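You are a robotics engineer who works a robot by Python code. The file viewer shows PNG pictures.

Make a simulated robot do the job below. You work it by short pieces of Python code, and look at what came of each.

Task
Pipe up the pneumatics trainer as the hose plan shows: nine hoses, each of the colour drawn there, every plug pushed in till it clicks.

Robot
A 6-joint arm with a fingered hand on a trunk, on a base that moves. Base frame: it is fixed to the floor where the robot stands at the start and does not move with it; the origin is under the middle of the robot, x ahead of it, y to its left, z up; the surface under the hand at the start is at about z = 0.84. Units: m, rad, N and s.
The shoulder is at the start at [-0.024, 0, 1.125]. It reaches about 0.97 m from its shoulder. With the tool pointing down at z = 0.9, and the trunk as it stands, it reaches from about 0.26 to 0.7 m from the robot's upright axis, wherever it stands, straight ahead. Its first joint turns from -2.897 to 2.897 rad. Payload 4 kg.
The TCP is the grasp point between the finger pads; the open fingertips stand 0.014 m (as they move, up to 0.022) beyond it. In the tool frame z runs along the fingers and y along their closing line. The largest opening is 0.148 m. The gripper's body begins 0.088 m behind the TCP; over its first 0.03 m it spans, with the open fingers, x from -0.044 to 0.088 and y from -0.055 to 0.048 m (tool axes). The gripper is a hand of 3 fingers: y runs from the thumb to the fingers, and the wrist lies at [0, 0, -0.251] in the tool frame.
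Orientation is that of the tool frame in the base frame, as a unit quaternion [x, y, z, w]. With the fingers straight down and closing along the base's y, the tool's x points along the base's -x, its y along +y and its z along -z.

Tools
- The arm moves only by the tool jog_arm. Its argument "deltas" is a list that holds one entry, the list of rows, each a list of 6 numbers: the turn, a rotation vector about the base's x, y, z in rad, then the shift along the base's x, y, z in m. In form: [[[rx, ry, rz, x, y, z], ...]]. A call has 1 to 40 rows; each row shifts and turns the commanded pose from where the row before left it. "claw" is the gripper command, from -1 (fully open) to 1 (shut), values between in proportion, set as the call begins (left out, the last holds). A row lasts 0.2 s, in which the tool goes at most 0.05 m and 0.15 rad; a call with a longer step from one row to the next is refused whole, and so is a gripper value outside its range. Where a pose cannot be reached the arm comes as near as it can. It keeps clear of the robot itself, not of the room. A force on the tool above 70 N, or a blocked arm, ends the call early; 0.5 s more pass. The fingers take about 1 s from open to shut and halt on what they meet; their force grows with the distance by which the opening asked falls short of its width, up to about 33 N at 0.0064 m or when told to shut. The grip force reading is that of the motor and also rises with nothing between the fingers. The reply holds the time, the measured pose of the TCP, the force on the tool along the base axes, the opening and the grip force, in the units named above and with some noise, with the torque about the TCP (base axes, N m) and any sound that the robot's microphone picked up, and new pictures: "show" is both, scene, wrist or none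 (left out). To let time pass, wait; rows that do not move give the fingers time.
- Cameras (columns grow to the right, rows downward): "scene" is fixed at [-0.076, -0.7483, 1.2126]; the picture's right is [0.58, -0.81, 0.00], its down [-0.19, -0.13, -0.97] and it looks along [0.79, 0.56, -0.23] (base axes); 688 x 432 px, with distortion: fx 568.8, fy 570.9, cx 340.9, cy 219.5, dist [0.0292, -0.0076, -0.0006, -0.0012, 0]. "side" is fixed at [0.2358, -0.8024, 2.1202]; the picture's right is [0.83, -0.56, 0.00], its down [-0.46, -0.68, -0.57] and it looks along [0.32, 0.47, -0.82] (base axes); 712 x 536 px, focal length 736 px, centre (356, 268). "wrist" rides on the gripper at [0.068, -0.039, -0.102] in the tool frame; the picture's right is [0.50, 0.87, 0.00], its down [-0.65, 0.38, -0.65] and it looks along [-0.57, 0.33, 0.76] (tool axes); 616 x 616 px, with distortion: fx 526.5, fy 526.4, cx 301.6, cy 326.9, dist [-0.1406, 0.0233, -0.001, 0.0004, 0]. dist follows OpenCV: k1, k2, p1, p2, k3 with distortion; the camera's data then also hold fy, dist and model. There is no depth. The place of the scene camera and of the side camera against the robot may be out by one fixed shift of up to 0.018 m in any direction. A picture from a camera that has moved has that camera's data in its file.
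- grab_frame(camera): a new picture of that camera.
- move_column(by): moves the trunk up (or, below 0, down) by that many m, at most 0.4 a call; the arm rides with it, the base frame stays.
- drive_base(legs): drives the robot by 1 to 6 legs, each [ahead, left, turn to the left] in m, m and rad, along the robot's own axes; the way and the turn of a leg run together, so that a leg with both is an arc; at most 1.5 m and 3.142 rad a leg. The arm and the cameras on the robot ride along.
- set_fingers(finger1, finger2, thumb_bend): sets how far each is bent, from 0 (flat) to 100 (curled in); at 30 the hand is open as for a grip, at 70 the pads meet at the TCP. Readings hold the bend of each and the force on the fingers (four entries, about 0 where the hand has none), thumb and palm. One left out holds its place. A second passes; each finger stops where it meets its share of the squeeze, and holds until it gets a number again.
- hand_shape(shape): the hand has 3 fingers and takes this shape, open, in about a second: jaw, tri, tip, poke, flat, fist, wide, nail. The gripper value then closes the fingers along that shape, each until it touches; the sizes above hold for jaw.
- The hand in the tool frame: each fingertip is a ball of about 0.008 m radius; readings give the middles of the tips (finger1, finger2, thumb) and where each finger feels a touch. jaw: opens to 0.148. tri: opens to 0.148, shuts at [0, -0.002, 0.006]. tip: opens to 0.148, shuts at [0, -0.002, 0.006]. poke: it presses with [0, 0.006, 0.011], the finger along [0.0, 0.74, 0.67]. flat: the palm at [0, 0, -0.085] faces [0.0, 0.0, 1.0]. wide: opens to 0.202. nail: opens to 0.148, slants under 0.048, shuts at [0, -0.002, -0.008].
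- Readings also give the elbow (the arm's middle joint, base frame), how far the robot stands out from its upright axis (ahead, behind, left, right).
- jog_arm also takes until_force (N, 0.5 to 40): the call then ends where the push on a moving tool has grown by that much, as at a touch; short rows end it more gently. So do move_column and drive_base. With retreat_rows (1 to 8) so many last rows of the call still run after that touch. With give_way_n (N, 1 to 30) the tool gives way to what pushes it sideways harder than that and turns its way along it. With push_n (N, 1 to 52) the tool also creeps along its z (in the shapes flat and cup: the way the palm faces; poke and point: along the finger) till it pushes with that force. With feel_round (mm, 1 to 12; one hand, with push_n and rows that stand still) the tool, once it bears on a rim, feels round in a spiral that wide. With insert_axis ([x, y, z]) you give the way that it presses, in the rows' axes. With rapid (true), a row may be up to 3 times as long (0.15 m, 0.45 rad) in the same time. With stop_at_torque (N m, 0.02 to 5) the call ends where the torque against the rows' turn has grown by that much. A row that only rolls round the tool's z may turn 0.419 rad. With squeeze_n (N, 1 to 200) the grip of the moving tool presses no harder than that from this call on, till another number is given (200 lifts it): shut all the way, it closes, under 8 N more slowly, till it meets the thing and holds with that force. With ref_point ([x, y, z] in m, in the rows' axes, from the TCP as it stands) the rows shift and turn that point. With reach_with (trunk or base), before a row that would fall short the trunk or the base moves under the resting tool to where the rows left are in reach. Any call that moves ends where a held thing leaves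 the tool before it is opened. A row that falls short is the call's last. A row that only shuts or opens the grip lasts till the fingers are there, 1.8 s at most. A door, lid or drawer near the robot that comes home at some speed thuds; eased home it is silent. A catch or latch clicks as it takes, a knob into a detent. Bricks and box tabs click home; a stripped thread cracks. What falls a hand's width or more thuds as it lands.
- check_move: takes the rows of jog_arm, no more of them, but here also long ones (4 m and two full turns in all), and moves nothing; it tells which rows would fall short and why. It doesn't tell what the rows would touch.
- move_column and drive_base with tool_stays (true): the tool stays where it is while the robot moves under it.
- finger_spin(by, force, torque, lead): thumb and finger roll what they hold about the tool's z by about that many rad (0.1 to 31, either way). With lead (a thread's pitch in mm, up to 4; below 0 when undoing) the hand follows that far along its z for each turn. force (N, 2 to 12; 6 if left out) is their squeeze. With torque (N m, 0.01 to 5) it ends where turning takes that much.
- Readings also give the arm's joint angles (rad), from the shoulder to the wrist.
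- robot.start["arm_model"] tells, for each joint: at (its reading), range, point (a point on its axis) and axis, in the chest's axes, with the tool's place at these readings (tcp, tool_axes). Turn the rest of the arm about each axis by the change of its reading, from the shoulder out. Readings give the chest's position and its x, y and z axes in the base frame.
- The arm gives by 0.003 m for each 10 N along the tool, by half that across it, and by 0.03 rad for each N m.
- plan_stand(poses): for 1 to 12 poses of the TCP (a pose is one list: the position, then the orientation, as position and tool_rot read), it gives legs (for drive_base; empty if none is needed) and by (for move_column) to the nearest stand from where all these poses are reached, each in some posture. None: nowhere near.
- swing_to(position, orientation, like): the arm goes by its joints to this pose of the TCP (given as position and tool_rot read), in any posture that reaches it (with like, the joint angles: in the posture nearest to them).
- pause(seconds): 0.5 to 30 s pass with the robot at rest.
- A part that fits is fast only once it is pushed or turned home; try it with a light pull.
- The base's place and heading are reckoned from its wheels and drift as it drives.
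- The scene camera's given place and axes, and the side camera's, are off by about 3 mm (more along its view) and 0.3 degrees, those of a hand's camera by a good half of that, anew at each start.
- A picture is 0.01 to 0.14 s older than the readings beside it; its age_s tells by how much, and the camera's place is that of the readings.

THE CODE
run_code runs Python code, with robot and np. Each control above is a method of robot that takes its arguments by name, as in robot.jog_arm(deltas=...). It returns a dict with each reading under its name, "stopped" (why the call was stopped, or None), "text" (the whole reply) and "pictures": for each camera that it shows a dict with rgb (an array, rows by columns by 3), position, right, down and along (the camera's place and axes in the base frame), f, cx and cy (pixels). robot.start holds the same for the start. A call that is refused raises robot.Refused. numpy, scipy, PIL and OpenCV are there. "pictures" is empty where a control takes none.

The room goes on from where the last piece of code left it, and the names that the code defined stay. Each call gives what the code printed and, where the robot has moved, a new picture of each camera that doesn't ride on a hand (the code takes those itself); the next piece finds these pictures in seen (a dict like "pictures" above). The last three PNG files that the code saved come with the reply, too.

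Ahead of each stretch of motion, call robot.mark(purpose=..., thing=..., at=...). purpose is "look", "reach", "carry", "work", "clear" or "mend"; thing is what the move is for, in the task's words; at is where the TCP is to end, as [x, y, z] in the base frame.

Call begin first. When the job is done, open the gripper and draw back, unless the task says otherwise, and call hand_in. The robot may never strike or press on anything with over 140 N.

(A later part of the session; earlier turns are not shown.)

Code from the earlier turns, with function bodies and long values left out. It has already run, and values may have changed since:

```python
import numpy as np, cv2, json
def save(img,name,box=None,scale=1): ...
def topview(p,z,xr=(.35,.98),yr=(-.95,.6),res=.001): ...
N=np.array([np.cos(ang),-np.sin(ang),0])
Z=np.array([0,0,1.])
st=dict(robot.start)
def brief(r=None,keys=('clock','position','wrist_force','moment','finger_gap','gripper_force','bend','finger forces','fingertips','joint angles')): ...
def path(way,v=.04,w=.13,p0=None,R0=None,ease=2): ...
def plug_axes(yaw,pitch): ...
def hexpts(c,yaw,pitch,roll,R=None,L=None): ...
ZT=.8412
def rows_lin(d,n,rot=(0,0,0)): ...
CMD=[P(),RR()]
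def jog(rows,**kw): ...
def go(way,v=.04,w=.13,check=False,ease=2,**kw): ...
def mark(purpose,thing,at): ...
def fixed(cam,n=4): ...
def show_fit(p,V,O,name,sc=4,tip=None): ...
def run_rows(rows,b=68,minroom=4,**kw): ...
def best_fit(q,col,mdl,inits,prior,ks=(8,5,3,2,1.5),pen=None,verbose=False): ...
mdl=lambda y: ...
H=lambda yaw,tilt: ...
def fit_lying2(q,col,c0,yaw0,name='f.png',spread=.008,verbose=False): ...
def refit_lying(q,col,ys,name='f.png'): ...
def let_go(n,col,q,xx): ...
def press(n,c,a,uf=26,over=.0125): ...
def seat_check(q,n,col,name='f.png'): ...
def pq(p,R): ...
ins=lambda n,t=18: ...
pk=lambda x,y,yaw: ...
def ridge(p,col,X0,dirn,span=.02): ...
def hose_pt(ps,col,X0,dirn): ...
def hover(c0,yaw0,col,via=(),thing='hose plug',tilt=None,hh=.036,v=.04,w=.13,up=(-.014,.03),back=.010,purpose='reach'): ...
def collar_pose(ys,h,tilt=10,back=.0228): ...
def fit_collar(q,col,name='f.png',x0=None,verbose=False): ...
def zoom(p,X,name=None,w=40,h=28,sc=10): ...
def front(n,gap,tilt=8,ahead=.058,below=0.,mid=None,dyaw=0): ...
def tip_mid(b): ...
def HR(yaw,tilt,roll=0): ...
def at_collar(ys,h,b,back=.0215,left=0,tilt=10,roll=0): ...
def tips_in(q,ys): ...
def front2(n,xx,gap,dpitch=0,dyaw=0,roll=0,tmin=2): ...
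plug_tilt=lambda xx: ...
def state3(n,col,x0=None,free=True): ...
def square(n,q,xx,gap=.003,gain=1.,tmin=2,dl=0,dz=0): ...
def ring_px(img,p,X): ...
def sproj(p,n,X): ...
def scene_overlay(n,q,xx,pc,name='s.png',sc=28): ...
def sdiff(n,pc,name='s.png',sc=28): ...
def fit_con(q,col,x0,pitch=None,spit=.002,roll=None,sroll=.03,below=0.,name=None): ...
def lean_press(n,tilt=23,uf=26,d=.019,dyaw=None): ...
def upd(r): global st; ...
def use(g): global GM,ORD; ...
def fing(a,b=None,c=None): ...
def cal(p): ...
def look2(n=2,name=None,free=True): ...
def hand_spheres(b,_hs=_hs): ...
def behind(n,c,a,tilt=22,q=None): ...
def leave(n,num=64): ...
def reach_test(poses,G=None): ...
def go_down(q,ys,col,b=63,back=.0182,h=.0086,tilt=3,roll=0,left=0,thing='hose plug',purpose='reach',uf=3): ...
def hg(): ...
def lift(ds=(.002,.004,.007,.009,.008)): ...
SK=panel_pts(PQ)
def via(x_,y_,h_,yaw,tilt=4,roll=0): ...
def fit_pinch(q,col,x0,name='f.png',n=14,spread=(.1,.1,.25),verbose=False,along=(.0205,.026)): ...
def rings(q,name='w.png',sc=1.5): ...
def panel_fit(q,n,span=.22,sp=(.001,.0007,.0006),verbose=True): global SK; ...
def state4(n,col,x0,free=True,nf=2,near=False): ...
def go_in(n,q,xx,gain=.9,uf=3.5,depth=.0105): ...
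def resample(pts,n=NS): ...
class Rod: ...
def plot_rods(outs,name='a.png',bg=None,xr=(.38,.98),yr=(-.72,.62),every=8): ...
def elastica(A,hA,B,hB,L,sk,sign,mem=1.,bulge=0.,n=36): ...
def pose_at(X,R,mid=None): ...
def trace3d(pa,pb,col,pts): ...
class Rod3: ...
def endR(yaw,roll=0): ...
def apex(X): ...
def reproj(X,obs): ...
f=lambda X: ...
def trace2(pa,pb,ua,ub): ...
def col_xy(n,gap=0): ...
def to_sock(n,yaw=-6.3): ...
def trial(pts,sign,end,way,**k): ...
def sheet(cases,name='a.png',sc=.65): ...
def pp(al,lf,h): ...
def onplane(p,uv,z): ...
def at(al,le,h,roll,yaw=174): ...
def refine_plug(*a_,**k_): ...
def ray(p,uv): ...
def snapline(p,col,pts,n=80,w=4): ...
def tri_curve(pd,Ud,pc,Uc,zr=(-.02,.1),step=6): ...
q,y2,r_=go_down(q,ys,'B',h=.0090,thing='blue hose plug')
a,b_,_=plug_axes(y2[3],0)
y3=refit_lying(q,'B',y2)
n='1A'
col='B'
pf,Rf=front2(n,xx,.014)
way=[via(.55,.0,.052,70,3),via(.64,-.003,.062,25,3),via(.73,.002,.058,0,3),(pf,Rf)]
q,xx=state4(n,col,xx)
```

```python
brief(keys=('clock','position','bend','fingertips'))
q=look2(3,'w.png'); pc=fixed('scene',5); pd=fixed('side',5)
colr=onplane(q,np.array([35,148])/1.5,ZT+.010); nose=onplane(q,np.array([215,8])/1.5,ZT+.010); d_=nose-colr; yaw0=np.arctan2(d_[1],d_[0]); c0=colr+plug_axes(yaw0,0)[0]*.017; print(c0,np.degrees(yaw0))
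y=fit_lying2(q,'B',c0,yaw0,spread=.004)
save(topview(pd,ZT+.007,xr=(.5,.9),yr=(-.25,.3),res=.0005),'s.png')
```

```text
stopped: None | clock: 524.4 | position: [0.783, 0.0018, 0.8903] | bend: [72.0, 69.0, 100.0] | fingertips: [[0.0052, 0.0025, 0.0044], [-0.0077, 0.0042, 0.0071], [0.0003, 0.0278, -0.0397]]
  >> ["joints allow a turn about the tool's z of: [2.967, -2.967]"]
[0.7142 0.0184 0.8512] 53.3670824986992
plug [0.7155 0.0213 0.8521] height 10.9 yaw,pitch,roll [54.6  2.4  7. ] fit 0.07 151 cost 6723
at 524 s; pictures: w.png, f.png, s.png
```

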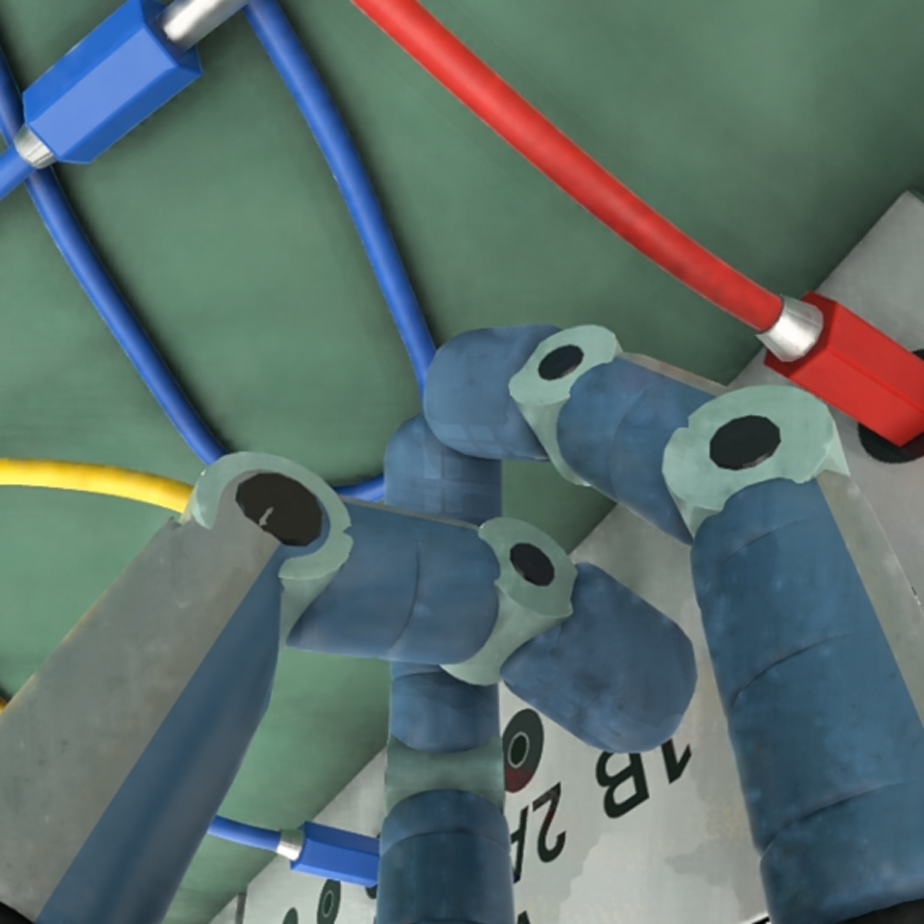

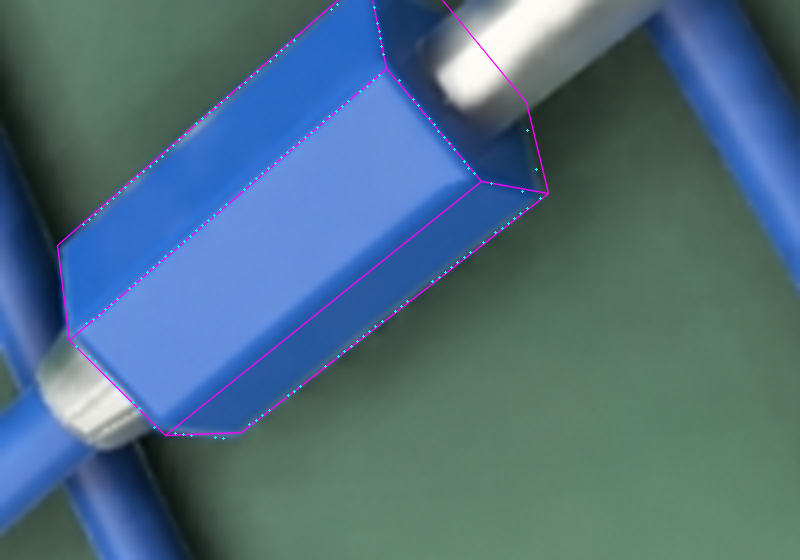

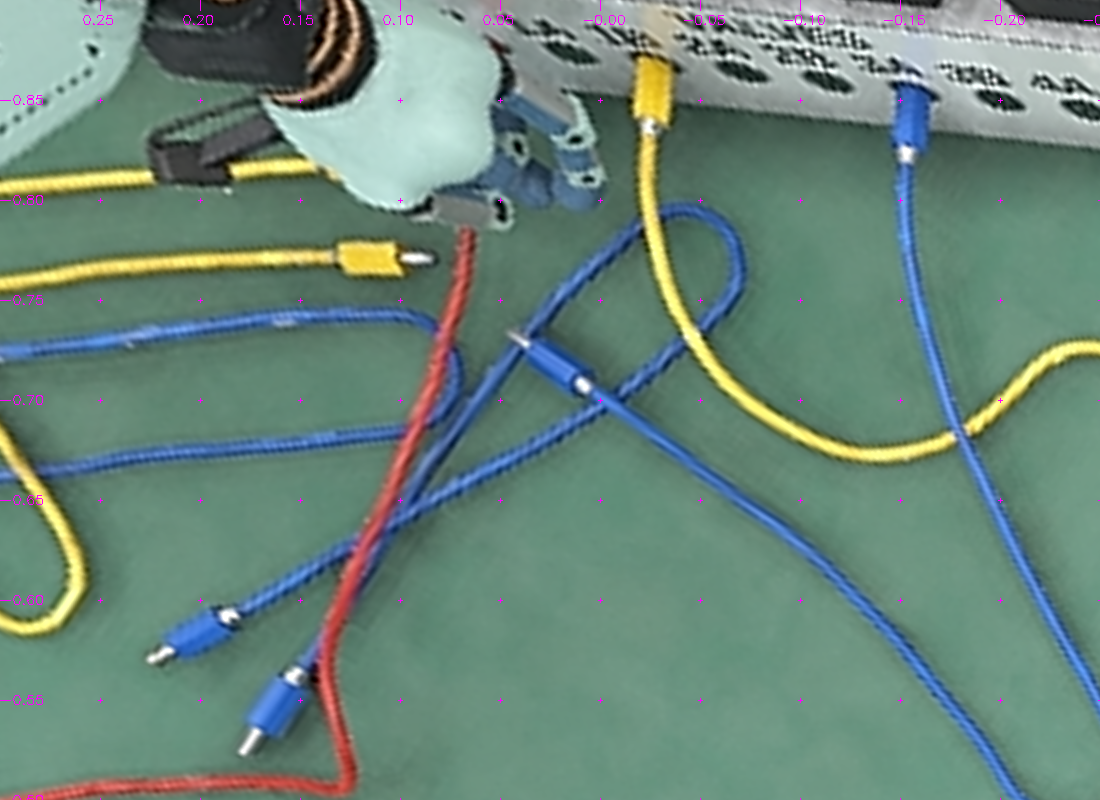

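```python
ys=y.copy(); v_=ys[:3]-q['position']; ys[:3]+=v_*((ZT+.009-ys[2])/v_[2]); print(ys)
g,Rg=at_collar(ys,.030,61,back=.005,tilt=3,roll=-2); mark('mend','blue hose plug',g)
fing(61)
run_rows(path([(CMD[0]-N*.03+Z*.006,HR(8,3)),(g+Z*.012,HR(45,3)),(g,Rg)],.025,.13,p0=CMD[0],R0=CMD[1],ease=1),b=61)
q=look2(3,'w.png'); y=fit_lying2(q,'B',ys[:3],ys[3],spread=.004); tips_in(q,y)
```

```text
[0.715  0.0207 0.8502 0.9529 0.0423 0.1225]
10 rows, least room 42.7 every row is in reach
stopped: None | clock: 527.9 | wrist_force: [-0.1, 0.7, 0.3] | bend: [61.0, 61.0, 100.0] | finger forces: [0.1, 0.1, 0.0, 0.1, 0.1, 0.0] | fingertips: [[0.0206, 0.0121, 0.0055], [-0.0219, 0.0119, 0.0053], [0.0001, 0.0282, -0.038]] | joint angles: [0.105, 0.567, 0.0, 1.826, 0.075, 0.56, -1.117]
  >> ["joints allow a turn about the tool's z of: [4.014, -1.92]"]
plug [0.7139 0.0212 0.8498] height 8.6 yaw,pitch,roll [55.3  0.9  5.3] fit 0.09 88 cost 747
   tips (along,left,height) [[-5.5, 19.8, 30.4], [-6.0, -22.6, 32.1]]
at 528 s; pictures: scene, side, w.png, f.png
```

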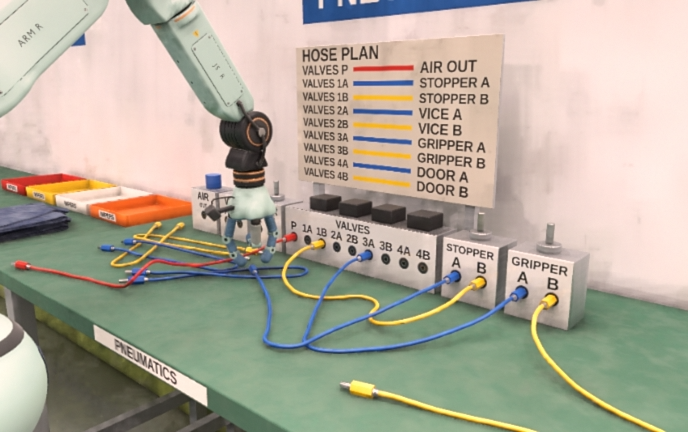

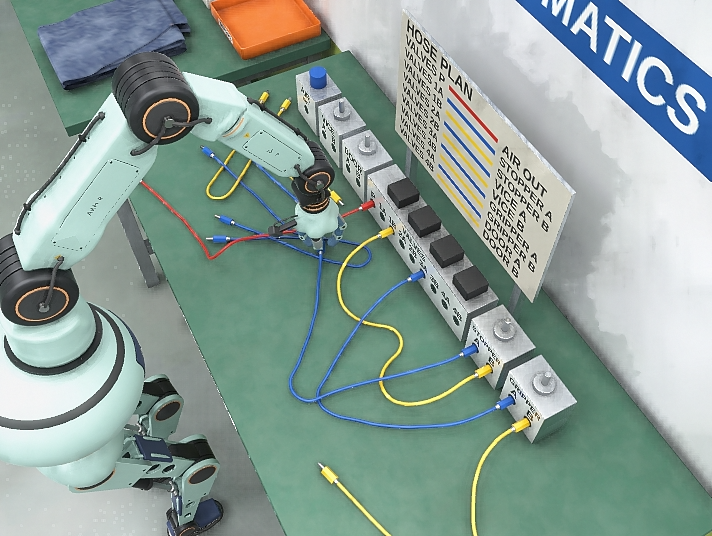

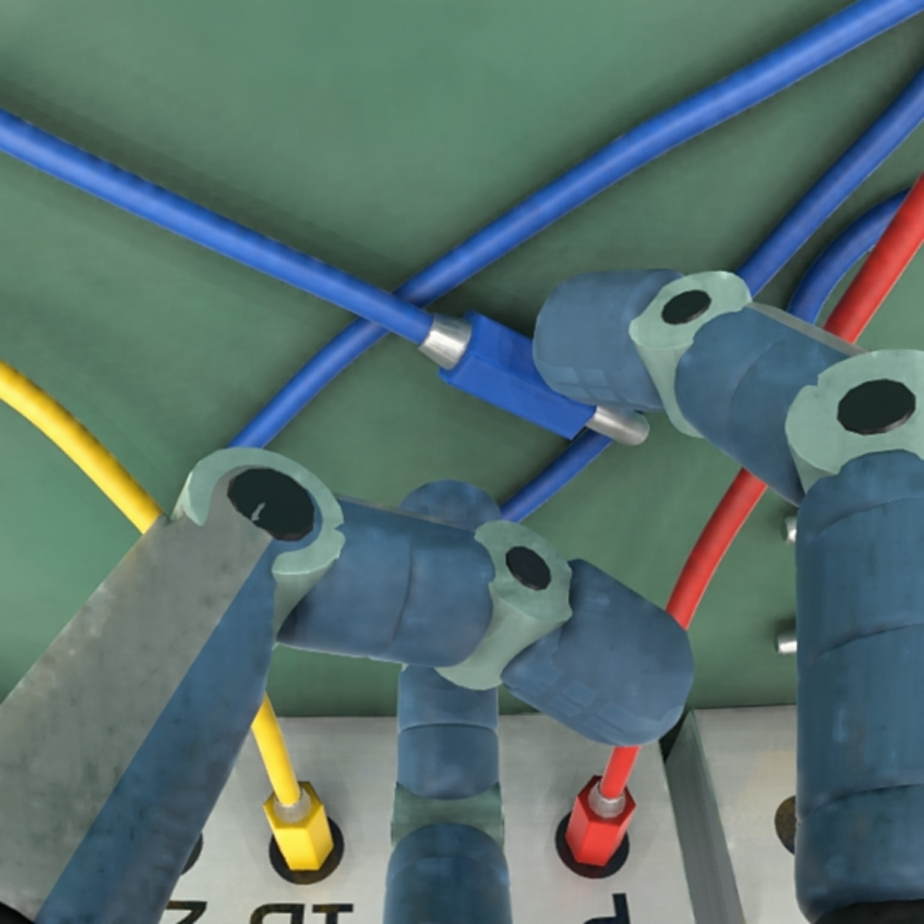

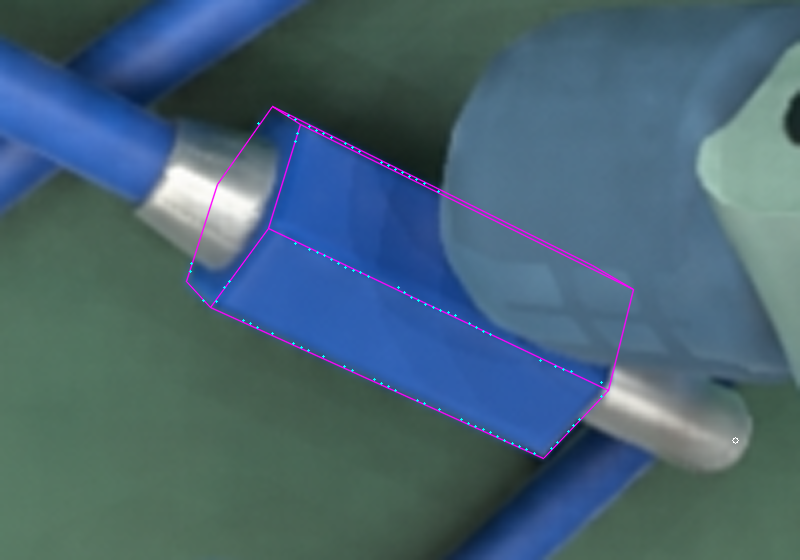

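```python
ys=y.copy(); a,b_,_=plug_axes(ys[3],0)
for uv in ((300,385),(450,272),(520,222),(600,170),(560,470),(790,240)):
    X=onplane(q,np.array(uv)/1.5,ZT+.0027); print(((X-ys[:3])@np.array([a,b_]).T*1e3).round(1))
off=(CMD[0]-q['B'])*.4; R1=HR(np.degrees(ys[3]),3,-1.5)
at=lambda al,le,h: (pose_at(np.r_[ys[:2],ZT+h]+a*al+b_*le,R1)[0]+off,R1)
mark('mend','blue hose plug',at(-.014,0,.009)[0])
go([at(-.003,0,.02),at(-.003,0,.0098)],v=.006,w=.05,ease=1,until_force=3); brief(keys=('wrist_force','finger forces'))
go([at(-.0138,0,.0095)],v=.004,w=.05,ease=1,until_force=4); brief(keys=('wrist_force','finger forces'))
q=look2(3,'w.png',free=False); y2=refit_lying(q,'B',ys); r_=tips_in(q,y2)
```

```text
[-1.1173e+09  3.1487e+09]
[-2.9295e+09  4.7926e+09]
[-5.9612e+09  7.7977e+09]
[-2.6841e+09  2.7504e+09]
[-1.6383e+09  2.0210e+09]
[-1.8882e+09  1.2188e+09]
stopped: None | wrist_force: [-0.1, -0.6, -0.5] | finger forces: [0.0, 0.1, 0.0, 0.1, 0.1, 0.1]
  >> ["joints allow a turn about the tool's z of: [4.014, -1.745]"]
stopped: None | wrist_force: [-0.4, 1.2, -0.2] | finger forces: [0.0, 0.1, 0.1, 0.0, 0.1, 0.1]
  >> ["joints allow a turn about the tool's z of: [4.189, -1.745]"]
   refit [710.7  18.5 849.8] free z off -0.8 [58.   1.1  5. ] fit 0.07 120
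   tips (along,left,height) [[-8.0, 20.6, 8.5], [-10.2, -22.5, 10.0]]
at 530 s; pictures: scene, side, w.png, f.png
```

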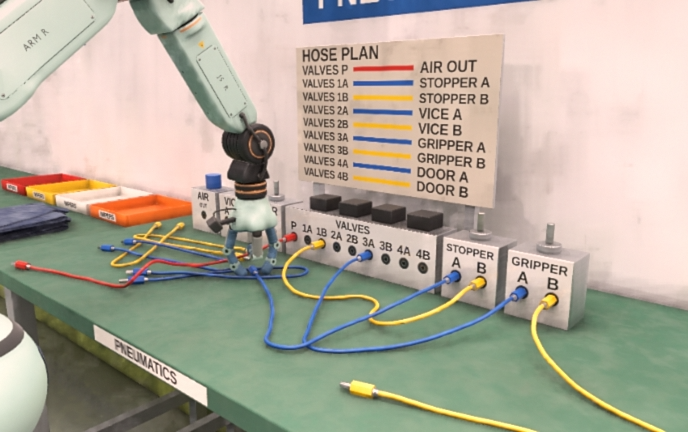

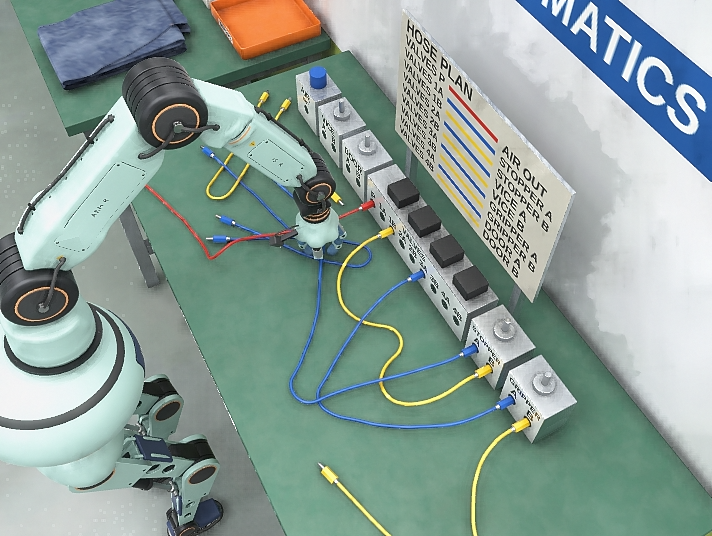

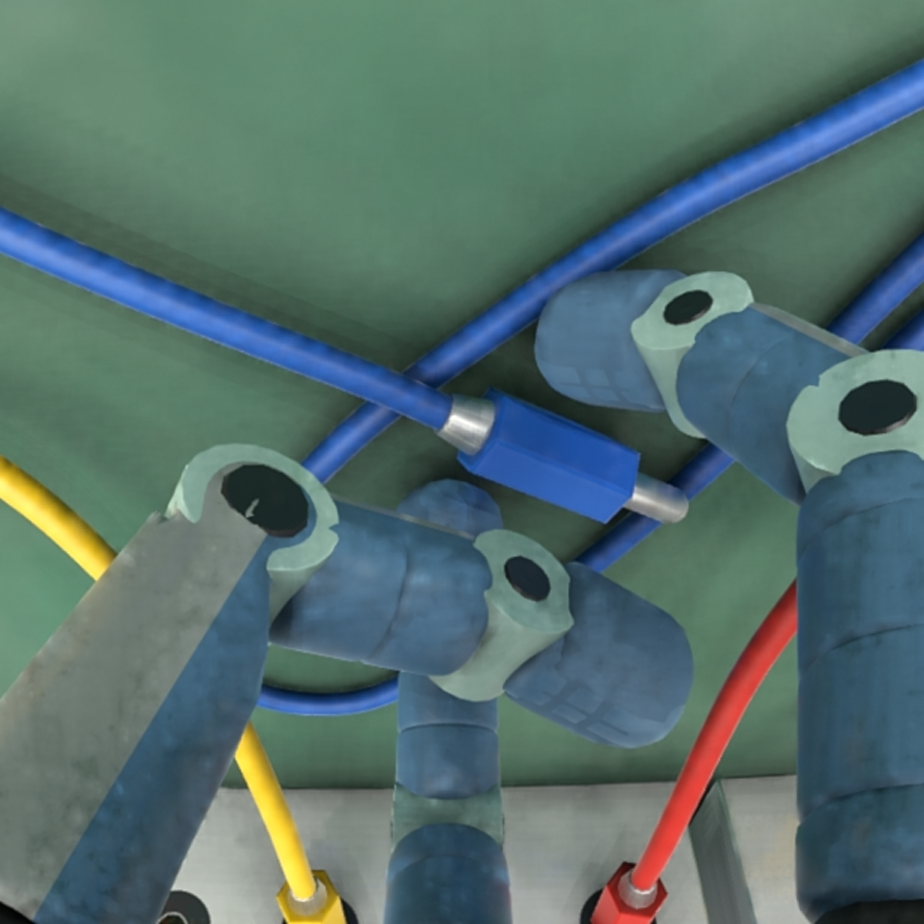

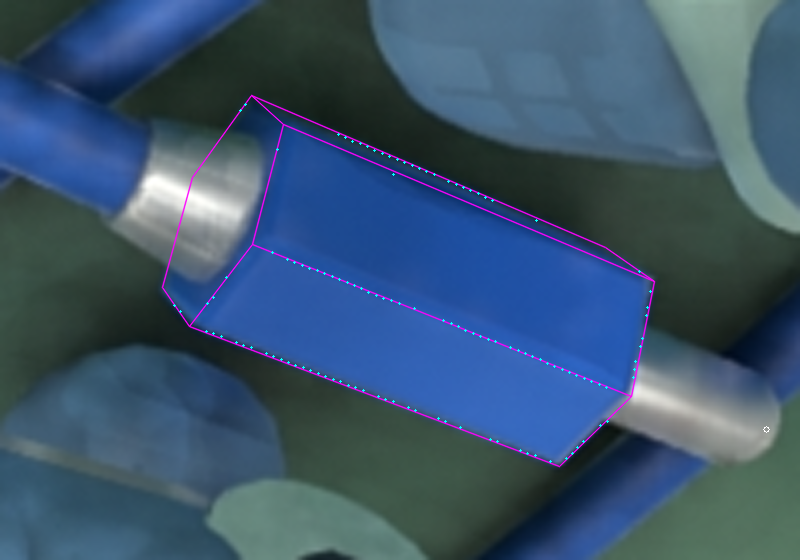

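```python
def onplane(p,uv,z):
    d=ray(p,np.array(uv,float)); return p['position']+d*(z-p['position'][2])/d[2]
a,b_,_=plug_axes(y2[3],0); yw=np.degrees(y2[3]); ft=np.array(st['fingertips']); off=(CMD[0]-q['B'])*.5
R1=HR(yw-12.7,3,0); p1=np.r_[y2[:2],ZT+.0095]+a*r_[0,0]+b_*r_[0,1]-R1@ft[0]+off
go([(p1,R1)],v=.005,w=.07,ease=1,until_force=4); brief(keys=('wrist_force','finger forces'))
upd(robot.set_fingers(finger2=67)); ft=np.array(st['fingertips']); print(ft,st['bend'])
T2=CMD[0]+CMD[1]@ft[1]; R2=HR(yw,3,0); p2=T2+a*.015-R2@ft[1]; mark('mend','blue hose plug',p2)
go([(p2,R2)],v=.005,w=.06,ease=1,until_force=4); brief(keys=('wrist_force','finger forces'))
q=look2(3,'w.png',free=False); y3=fit_lying2(q,'B',y2[:3]+a*.014,y2[3],spread=.005); r_=tips_in(q,y3)
```

```text
stopped: None | wrist_force: [-0.6, 0.2, -0.3] | finger forces: [0.0, 0.0, 0.1, 0.0, 0.0, 0.0]
  >> ["joints allow a turn about the tool's z of: [4.014, -1.92]"]
[[ 0.0213  0.012   0.0058]
 [-0.0128  0.0079  0.0063]
 [ 0.0001  0.0282 -0.038 ]] [61.0, 67.0, 100.0]
stopped: None | wrist_force: [-0.4, 0.3, 0.0] | finger forces: [0.0, 0.1, 0.0, 0.0, 0.1, 0.0]
  >> ["joints allow a turn about the tool's z of: [4.189, -1.745]"]
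plug [0.7021 0.024  0.8623] height 21.1 yaw,pitch,roll [69.9  8.6 24. ] fit 0.1 35 cost 10254
   tips (along,left,height) [[2.4, 12.7, 10.4], [-8.6, -19.9, 9.8]]
at 534 s; pictures: scene, side, w.png, f.png
```

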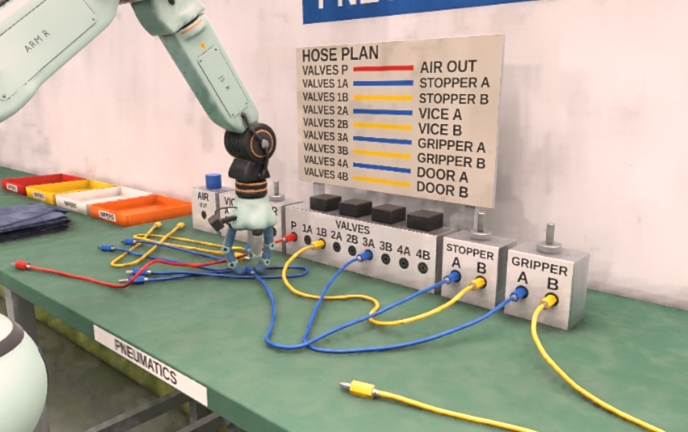

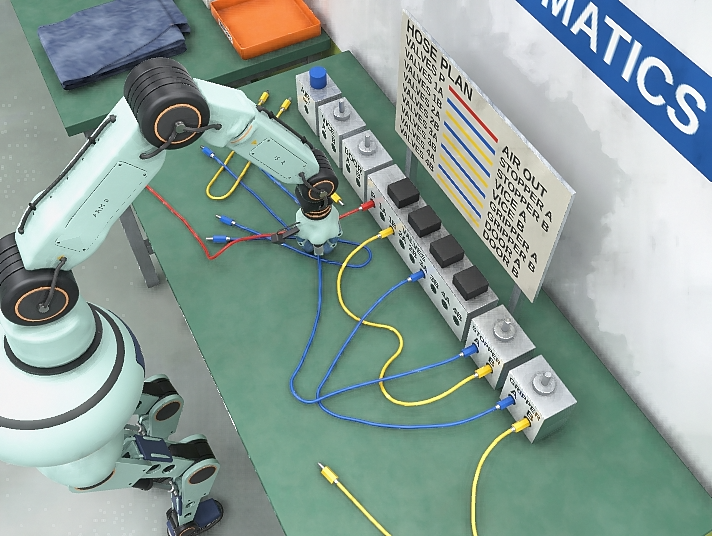

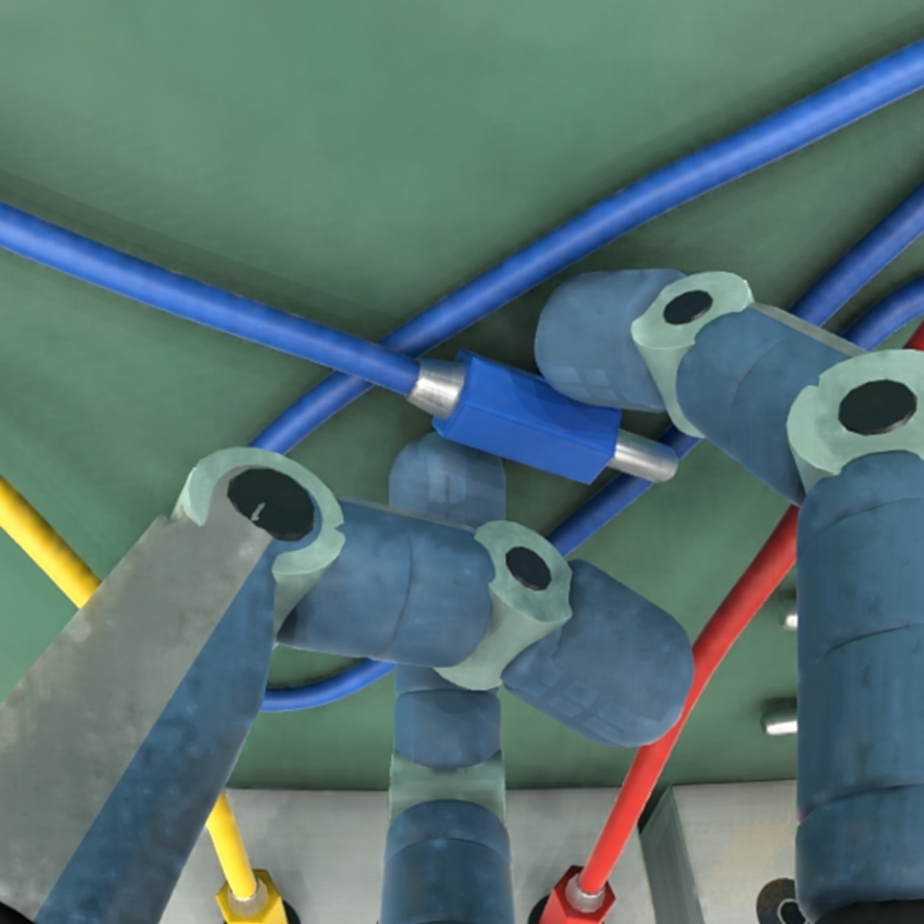

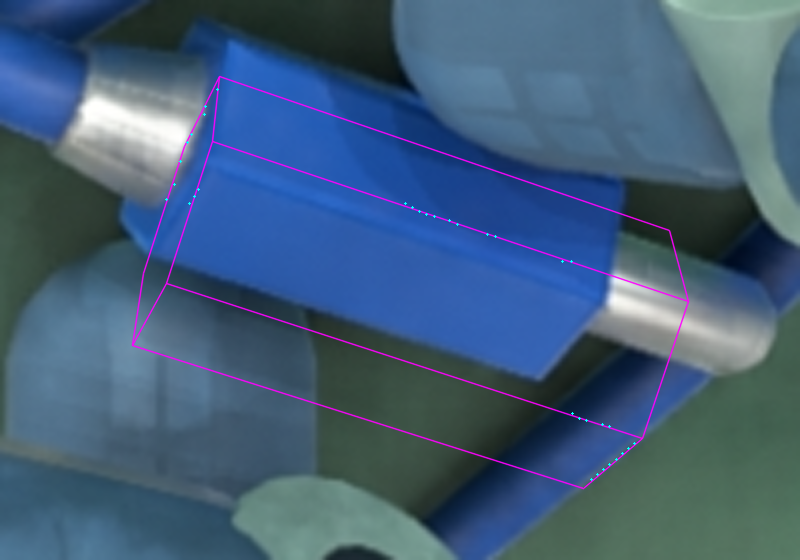

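```python
y3=fit_lying2(q,'B',y2[:3]+b_*.005,y2[3]+.05,spread=.005); r_=tips_in(q,y3)
upd(robot.set_fingers(finger1=65.5)); print(st['fingertips'],st['bend'],st['finger forces'])
mark('mend','blue hose plug',CMD[0]+a*.018)
go([(CMD[0]+a*.006+Z*.003,CMD[1]),(CMD[0]+a*.019-b_*.003+Z*.0005,CMD[1])],v=.006,ease=1,until_force=4); brief(keys=('wrist_force','finger forces'))
fing(62,62)
q=look2(3,'w.png',free=False); y4=fit_lying2(q,'B',y3[:3]+a*.018-b_*.005,y3[3],spread=.005); r_=tips_in(q,y4)
```

```text
plug [0.7051 0.0235 0.8503] height 9.1 yaw,pitch,roll [62.9 -1.2  5.4] fit 0.07 114 cost 2295
   tips (along,left,height) [[-0.1, 15.7, 10.4], [-7.0, -17.9, 9.8]]
[[0.0144, 0.0078, 0.0062], [-0.0129, 0.0082, 0.0055], [0.0001, 0.0282, -0.038]] [66.0, 66.0, 100.0] [2.5, 2.9, 0.0, 0.0, 0.0, 0.0]
stopped: None | wrist_force: [-0.6, 0.5, 1.0] | finger forces: [3.4, 3.1, 0.0, 0.0, 0.0, 0.1]
  >> ['touch: [[0.0088, 0.0088, 0.006], [-0.0049, 0.0076, 0.0077], -]', "joints allow a turn about the tool's z of: [4.189, -1.745]"]
plug [0.7166 0.0353 0.8546] height 13.4 yaw,pitch,roll [66.5  6.8 -2.3] fit 0.06 101 cost 5406
   tips (along,left,height) [[2.0, 14.4, 10.3], [-3.9, -27.3, 10.7]]
at 538 s; pictures: scene, side, w.png, f.png
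```

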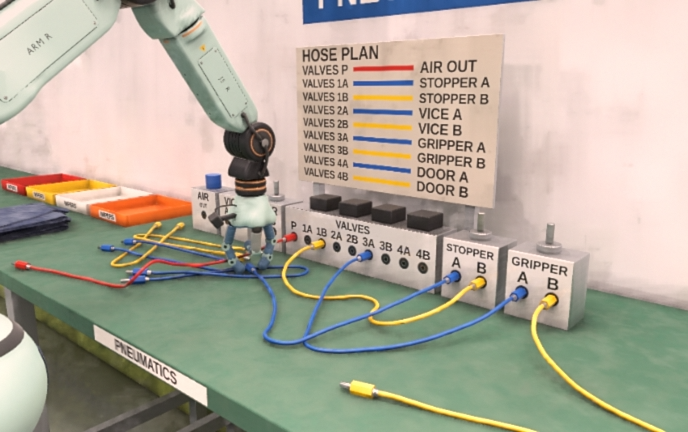

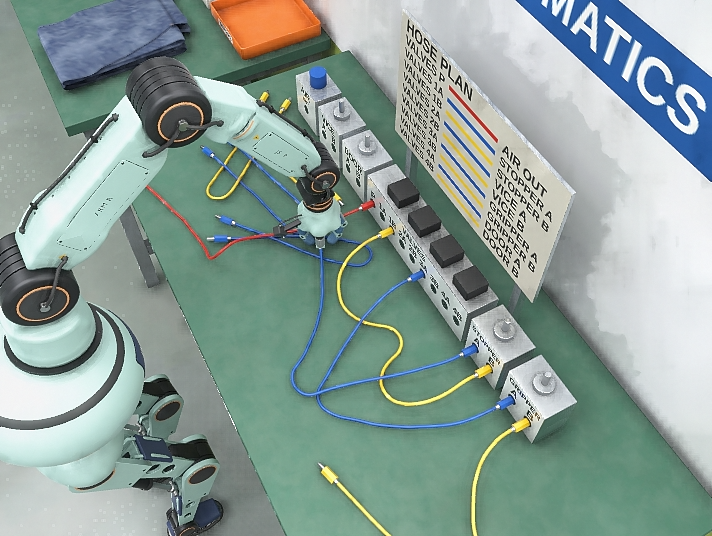

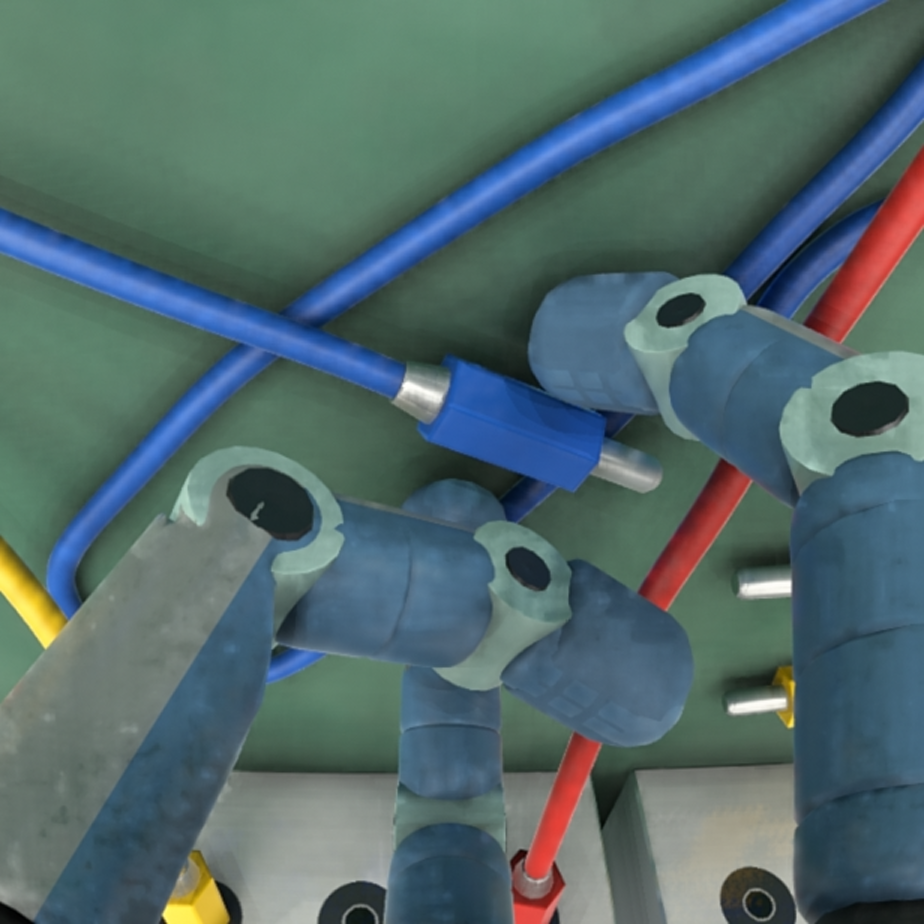

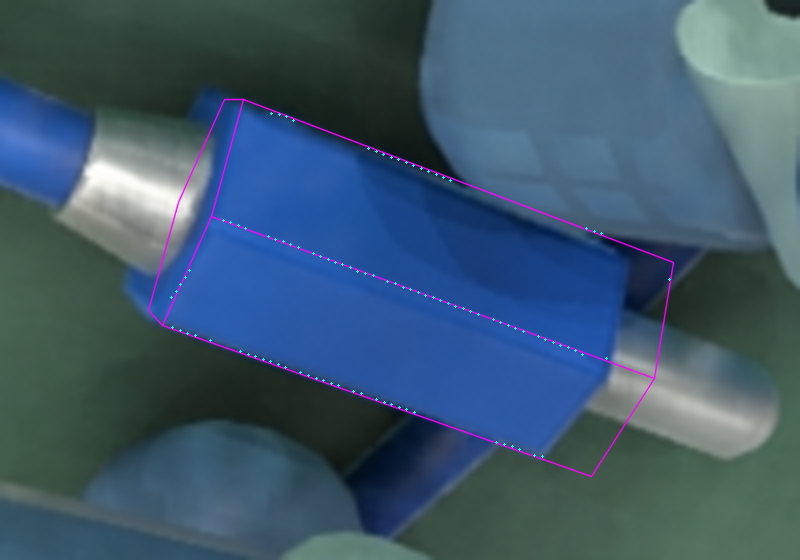

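```python
a,b_,_=plug_axes(y4[3],0); c0=y4[:3]-a*.003; c0[2]=ZT+.012
mdl=lambda y: hexpts(y[:3],y[3],y[4],y[5])
b=best_fit(q,'B',mdl,[np.r_[c0+a*da+b_*db,y4[3]-dy,pi_,ro] for da in (0,-.002) for db in (0,-.002) for dy in (0,.05) for pi_ in (0,.1) for ro in (0,.15)],lambda y:np.tile((y[2]-c0[2])/.003*.4/2,4),verbose=True)
y4=b[1][0]; show_fit(q,mdl(y4),b[1][1],'f.png'); print(y4[:3]-Z*ZT,np.degrees(y4[3:])); r_=tips_in(q,y4)
```

```text
0.2 5706 128 [718.3  33.4 851.6] [59.5 -3.1 -4.5]
-4.1 5742 123 [721.2  34.4 847.9] [62.   1.   5.4]
-4.1 5735 125 [721.1  34.4 847.9] [62.   0.9  5.3]
-4.8 5699 120 [718.2  33.4 851.7] [59.5 -3.1 -4.5]
-5.2 5712 124 [718.3  33.4 851.6] [59.6 -3.1 -4.6]
-6.6 5744 121 [721.1  34.4 847.9] [62.   0.9  5.4]
-8.1 5739 121 [721.2  34.4 847.8] [62.   1.   5.4]
-8.5 5709 119 [718.3  33.4 851.6] [59.7 -2.9 -4.6]
[0.7183 0.0334 0.0104] [59.5266 -3.1029 -4.4602]
   tips (along,left,height) [[1.1, 17.0, 10.3], [0.2, -25.2, 10.7]]
at 538 s; pictures: f.png
```

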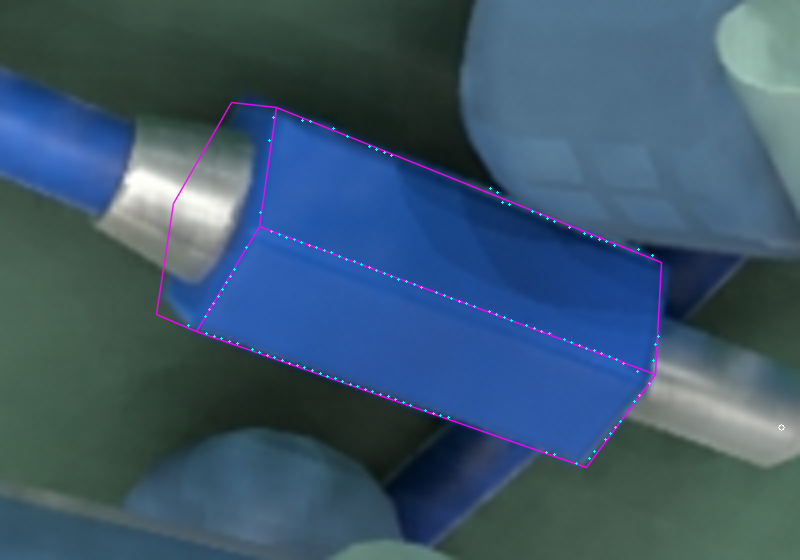

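```python
Xc=onplane(q,np.array([402,380])/1.5,ZT+.010); Xh=onplane(q,np.array([290,337])/1.5,ZT+.0085); Xn=onplane(q,np.array([655,473])/1.5,ZT+.013); print(Xc,np.degrees(np.arctan2(*(Xc-Xh)[1::-1])),np.degrees(np.arctan2(*(Xn-Xc)[1::-1])),np.linalg.norm(Xn-Xc))
yw=63; a,b_,_=plug_axes(np.radians(yw),0); R1=HR(yw,3,0); off=(CMD[0]-q['B'])*.5
p1=np.r_[Xc[:2],ZT+.0095]-a*.0003-R1@np.array([0,.0036,.0062])+off; mark('mend','blue hose plug',p1)
go([(p1,R1)],v=.006,w=.06,ease=1,until_force=3); brief(keys=('wrist_force','finger forces'))
q=look2(3,'w.png',free=False); y5=fit_lying2(q,'B',y4[:3],np.radians(yw),spread=.004); r_=tips_in(q,y5)
```

```text
[0.7082 0.0163 0.8512] 63.54608979420208 64.37264948186917 0.0473582275543784
stopped: None | wrist_force: [0.8, -0.1, -0.3] | finger forces: [0.0, 0.1, 0.0, 0.1, 0.0, 0.0]
  >> ["joints allow a turn about the tool's z of: [4.189, -1.745]"]
plug [0.72   0.0342 0.8496] height 8.4 yaw,pitch,roll [61.4 -0.4  6.4] fit 0.07 122 cost 4871
   tips (along,left,height) [[-13.9, 22.2, 11.2], [-13.8, -18.1, 11.6]]
at 539 s; pictures: scene, side, w.png, f.png
```

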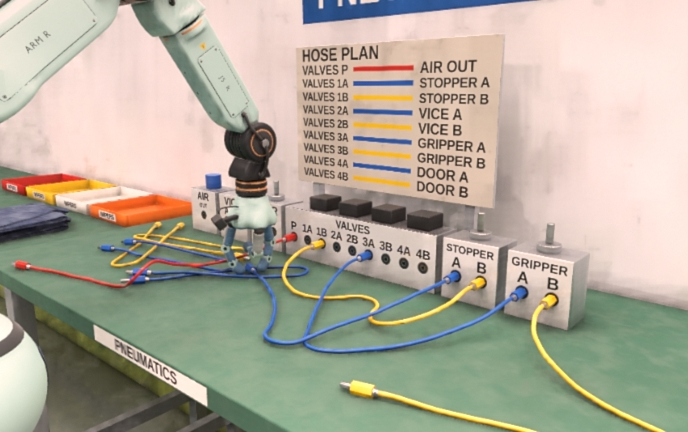

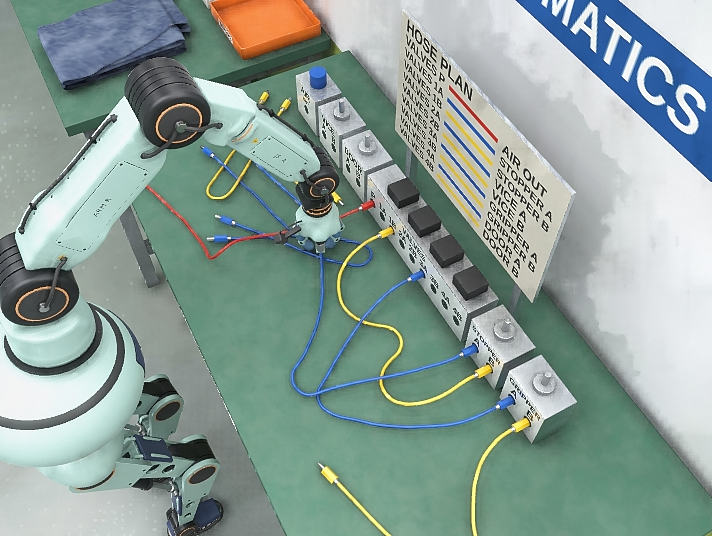

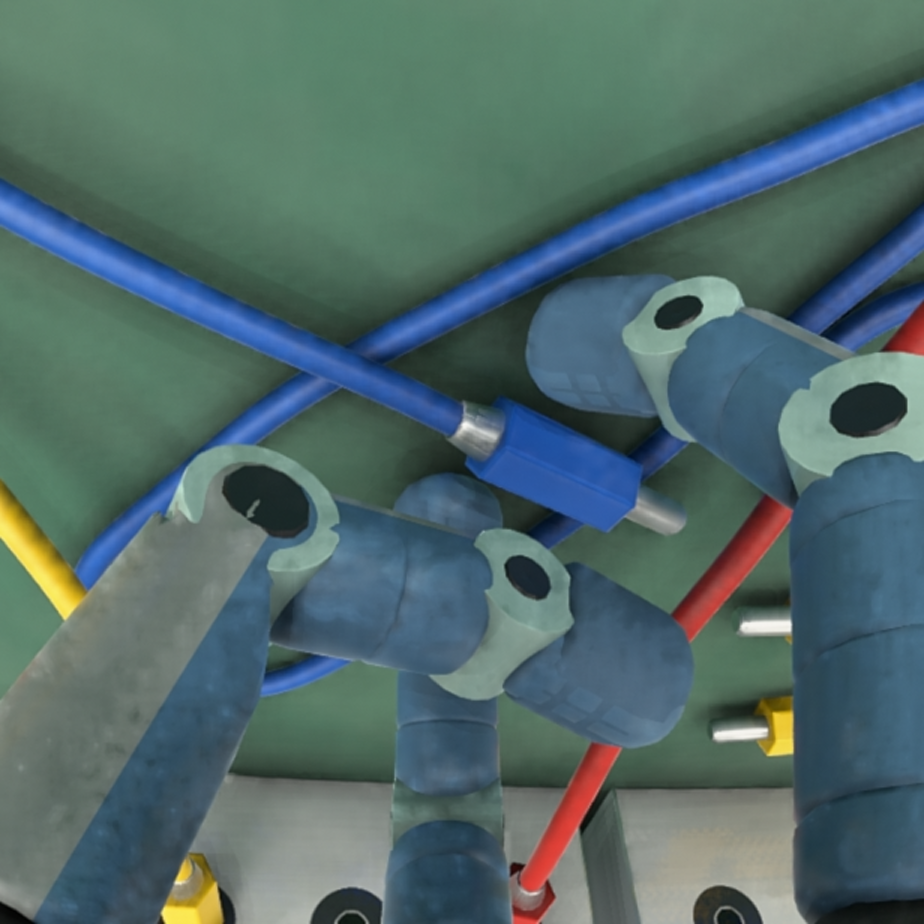

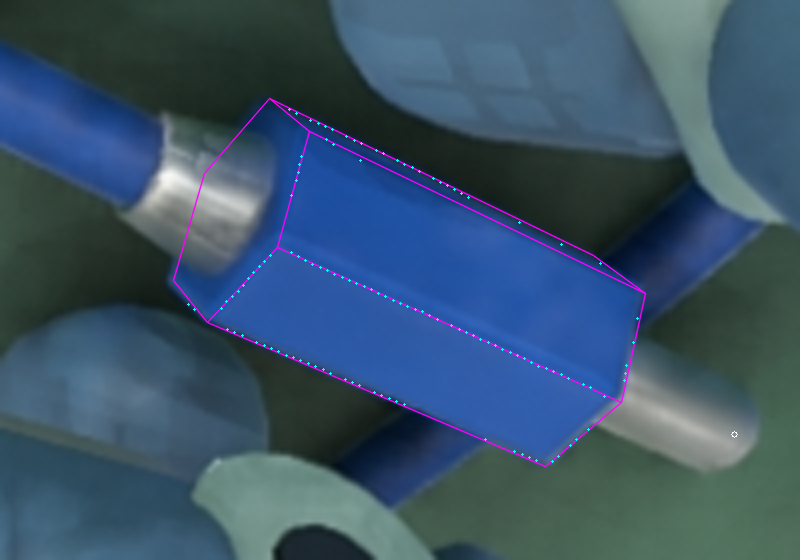

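```python
jog(rows_lin(-Z*.0024-b_*.0008-a*.0005,2),until_force=2); brief(keys=('wrist_force','finger forces'))
fing(72.5); brief(keys=('clock','wrist_force','bend','fingertips','finger forces')); print(hg())
mark('carry','blue hose plug to VALVES 1A',SK[n]-N*.065)
lift((.001,.002,.004,.007,.007))
q=look2(3,'w.png'); xx=fit_collar(q,'B')
```

```text
stopped: None | wrist_force: [0.0, 0.0, 0.2] | finger forces: [0.1, 0.0, 0.0, 0.0, 0.0, 0.0]
  >> ["joints allow a turn about the tool's z of: [4.189, -1.745]"]
stopped: None | clock: 540.6 | wrist_force: [0.9, 2.2, 6.3] | bend: [67.0, 66.0, 100.0] | fingertips: [[0.0129, 0.0028, 0.0079], [-0.0126, 0.0038, 0.0081], [0.0001, 0.0282, -0.038]] | finger forces: [7.7, 13.3, 0.0, 0.0, 0.0, 0.0]
  >> ['mean force: [0.71, 0.61, 2.77]', 'touch: [[0.0068, 0.0041, 0.0051], [-0.011, 0.002, 0.013], -]']
12.8
stopped: None | clock: 542.1 | position: [0.7064, 0.0128, 0.8765] | wrist_force: [-0.4, 0.4, -0.2] | bend: [67.0, 66.0, 100.0] | finger forces: [7.2, 7.1, 0.0, 0.0, 0.0, 0.0] | fingertips: [[0.0114, 0.0027, 0.0067], [-0.0131, 0.0037, 0.0084], [-0.0003, 0.0279, -0.0391]]
  >> ['touch: [[0.0067, 0.0033, 0.0066], [-0.0077, 0.0042, 0.0098], -]', "joints allow a turn about the tool's z of: [4.189, -1.745]"]
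half gap 12.3
at collar: centre [ 2.  19.   4.9] along,side,below [16.3  0.  -0.8] yaw,pitch,roll [-9.9 -6.6 14.2] fit 0.05 53 sd [1.5 1.5 2.2 4.7 6.4 0.9]
at 542 s; pictures: scene, side, w.png, f.png
```

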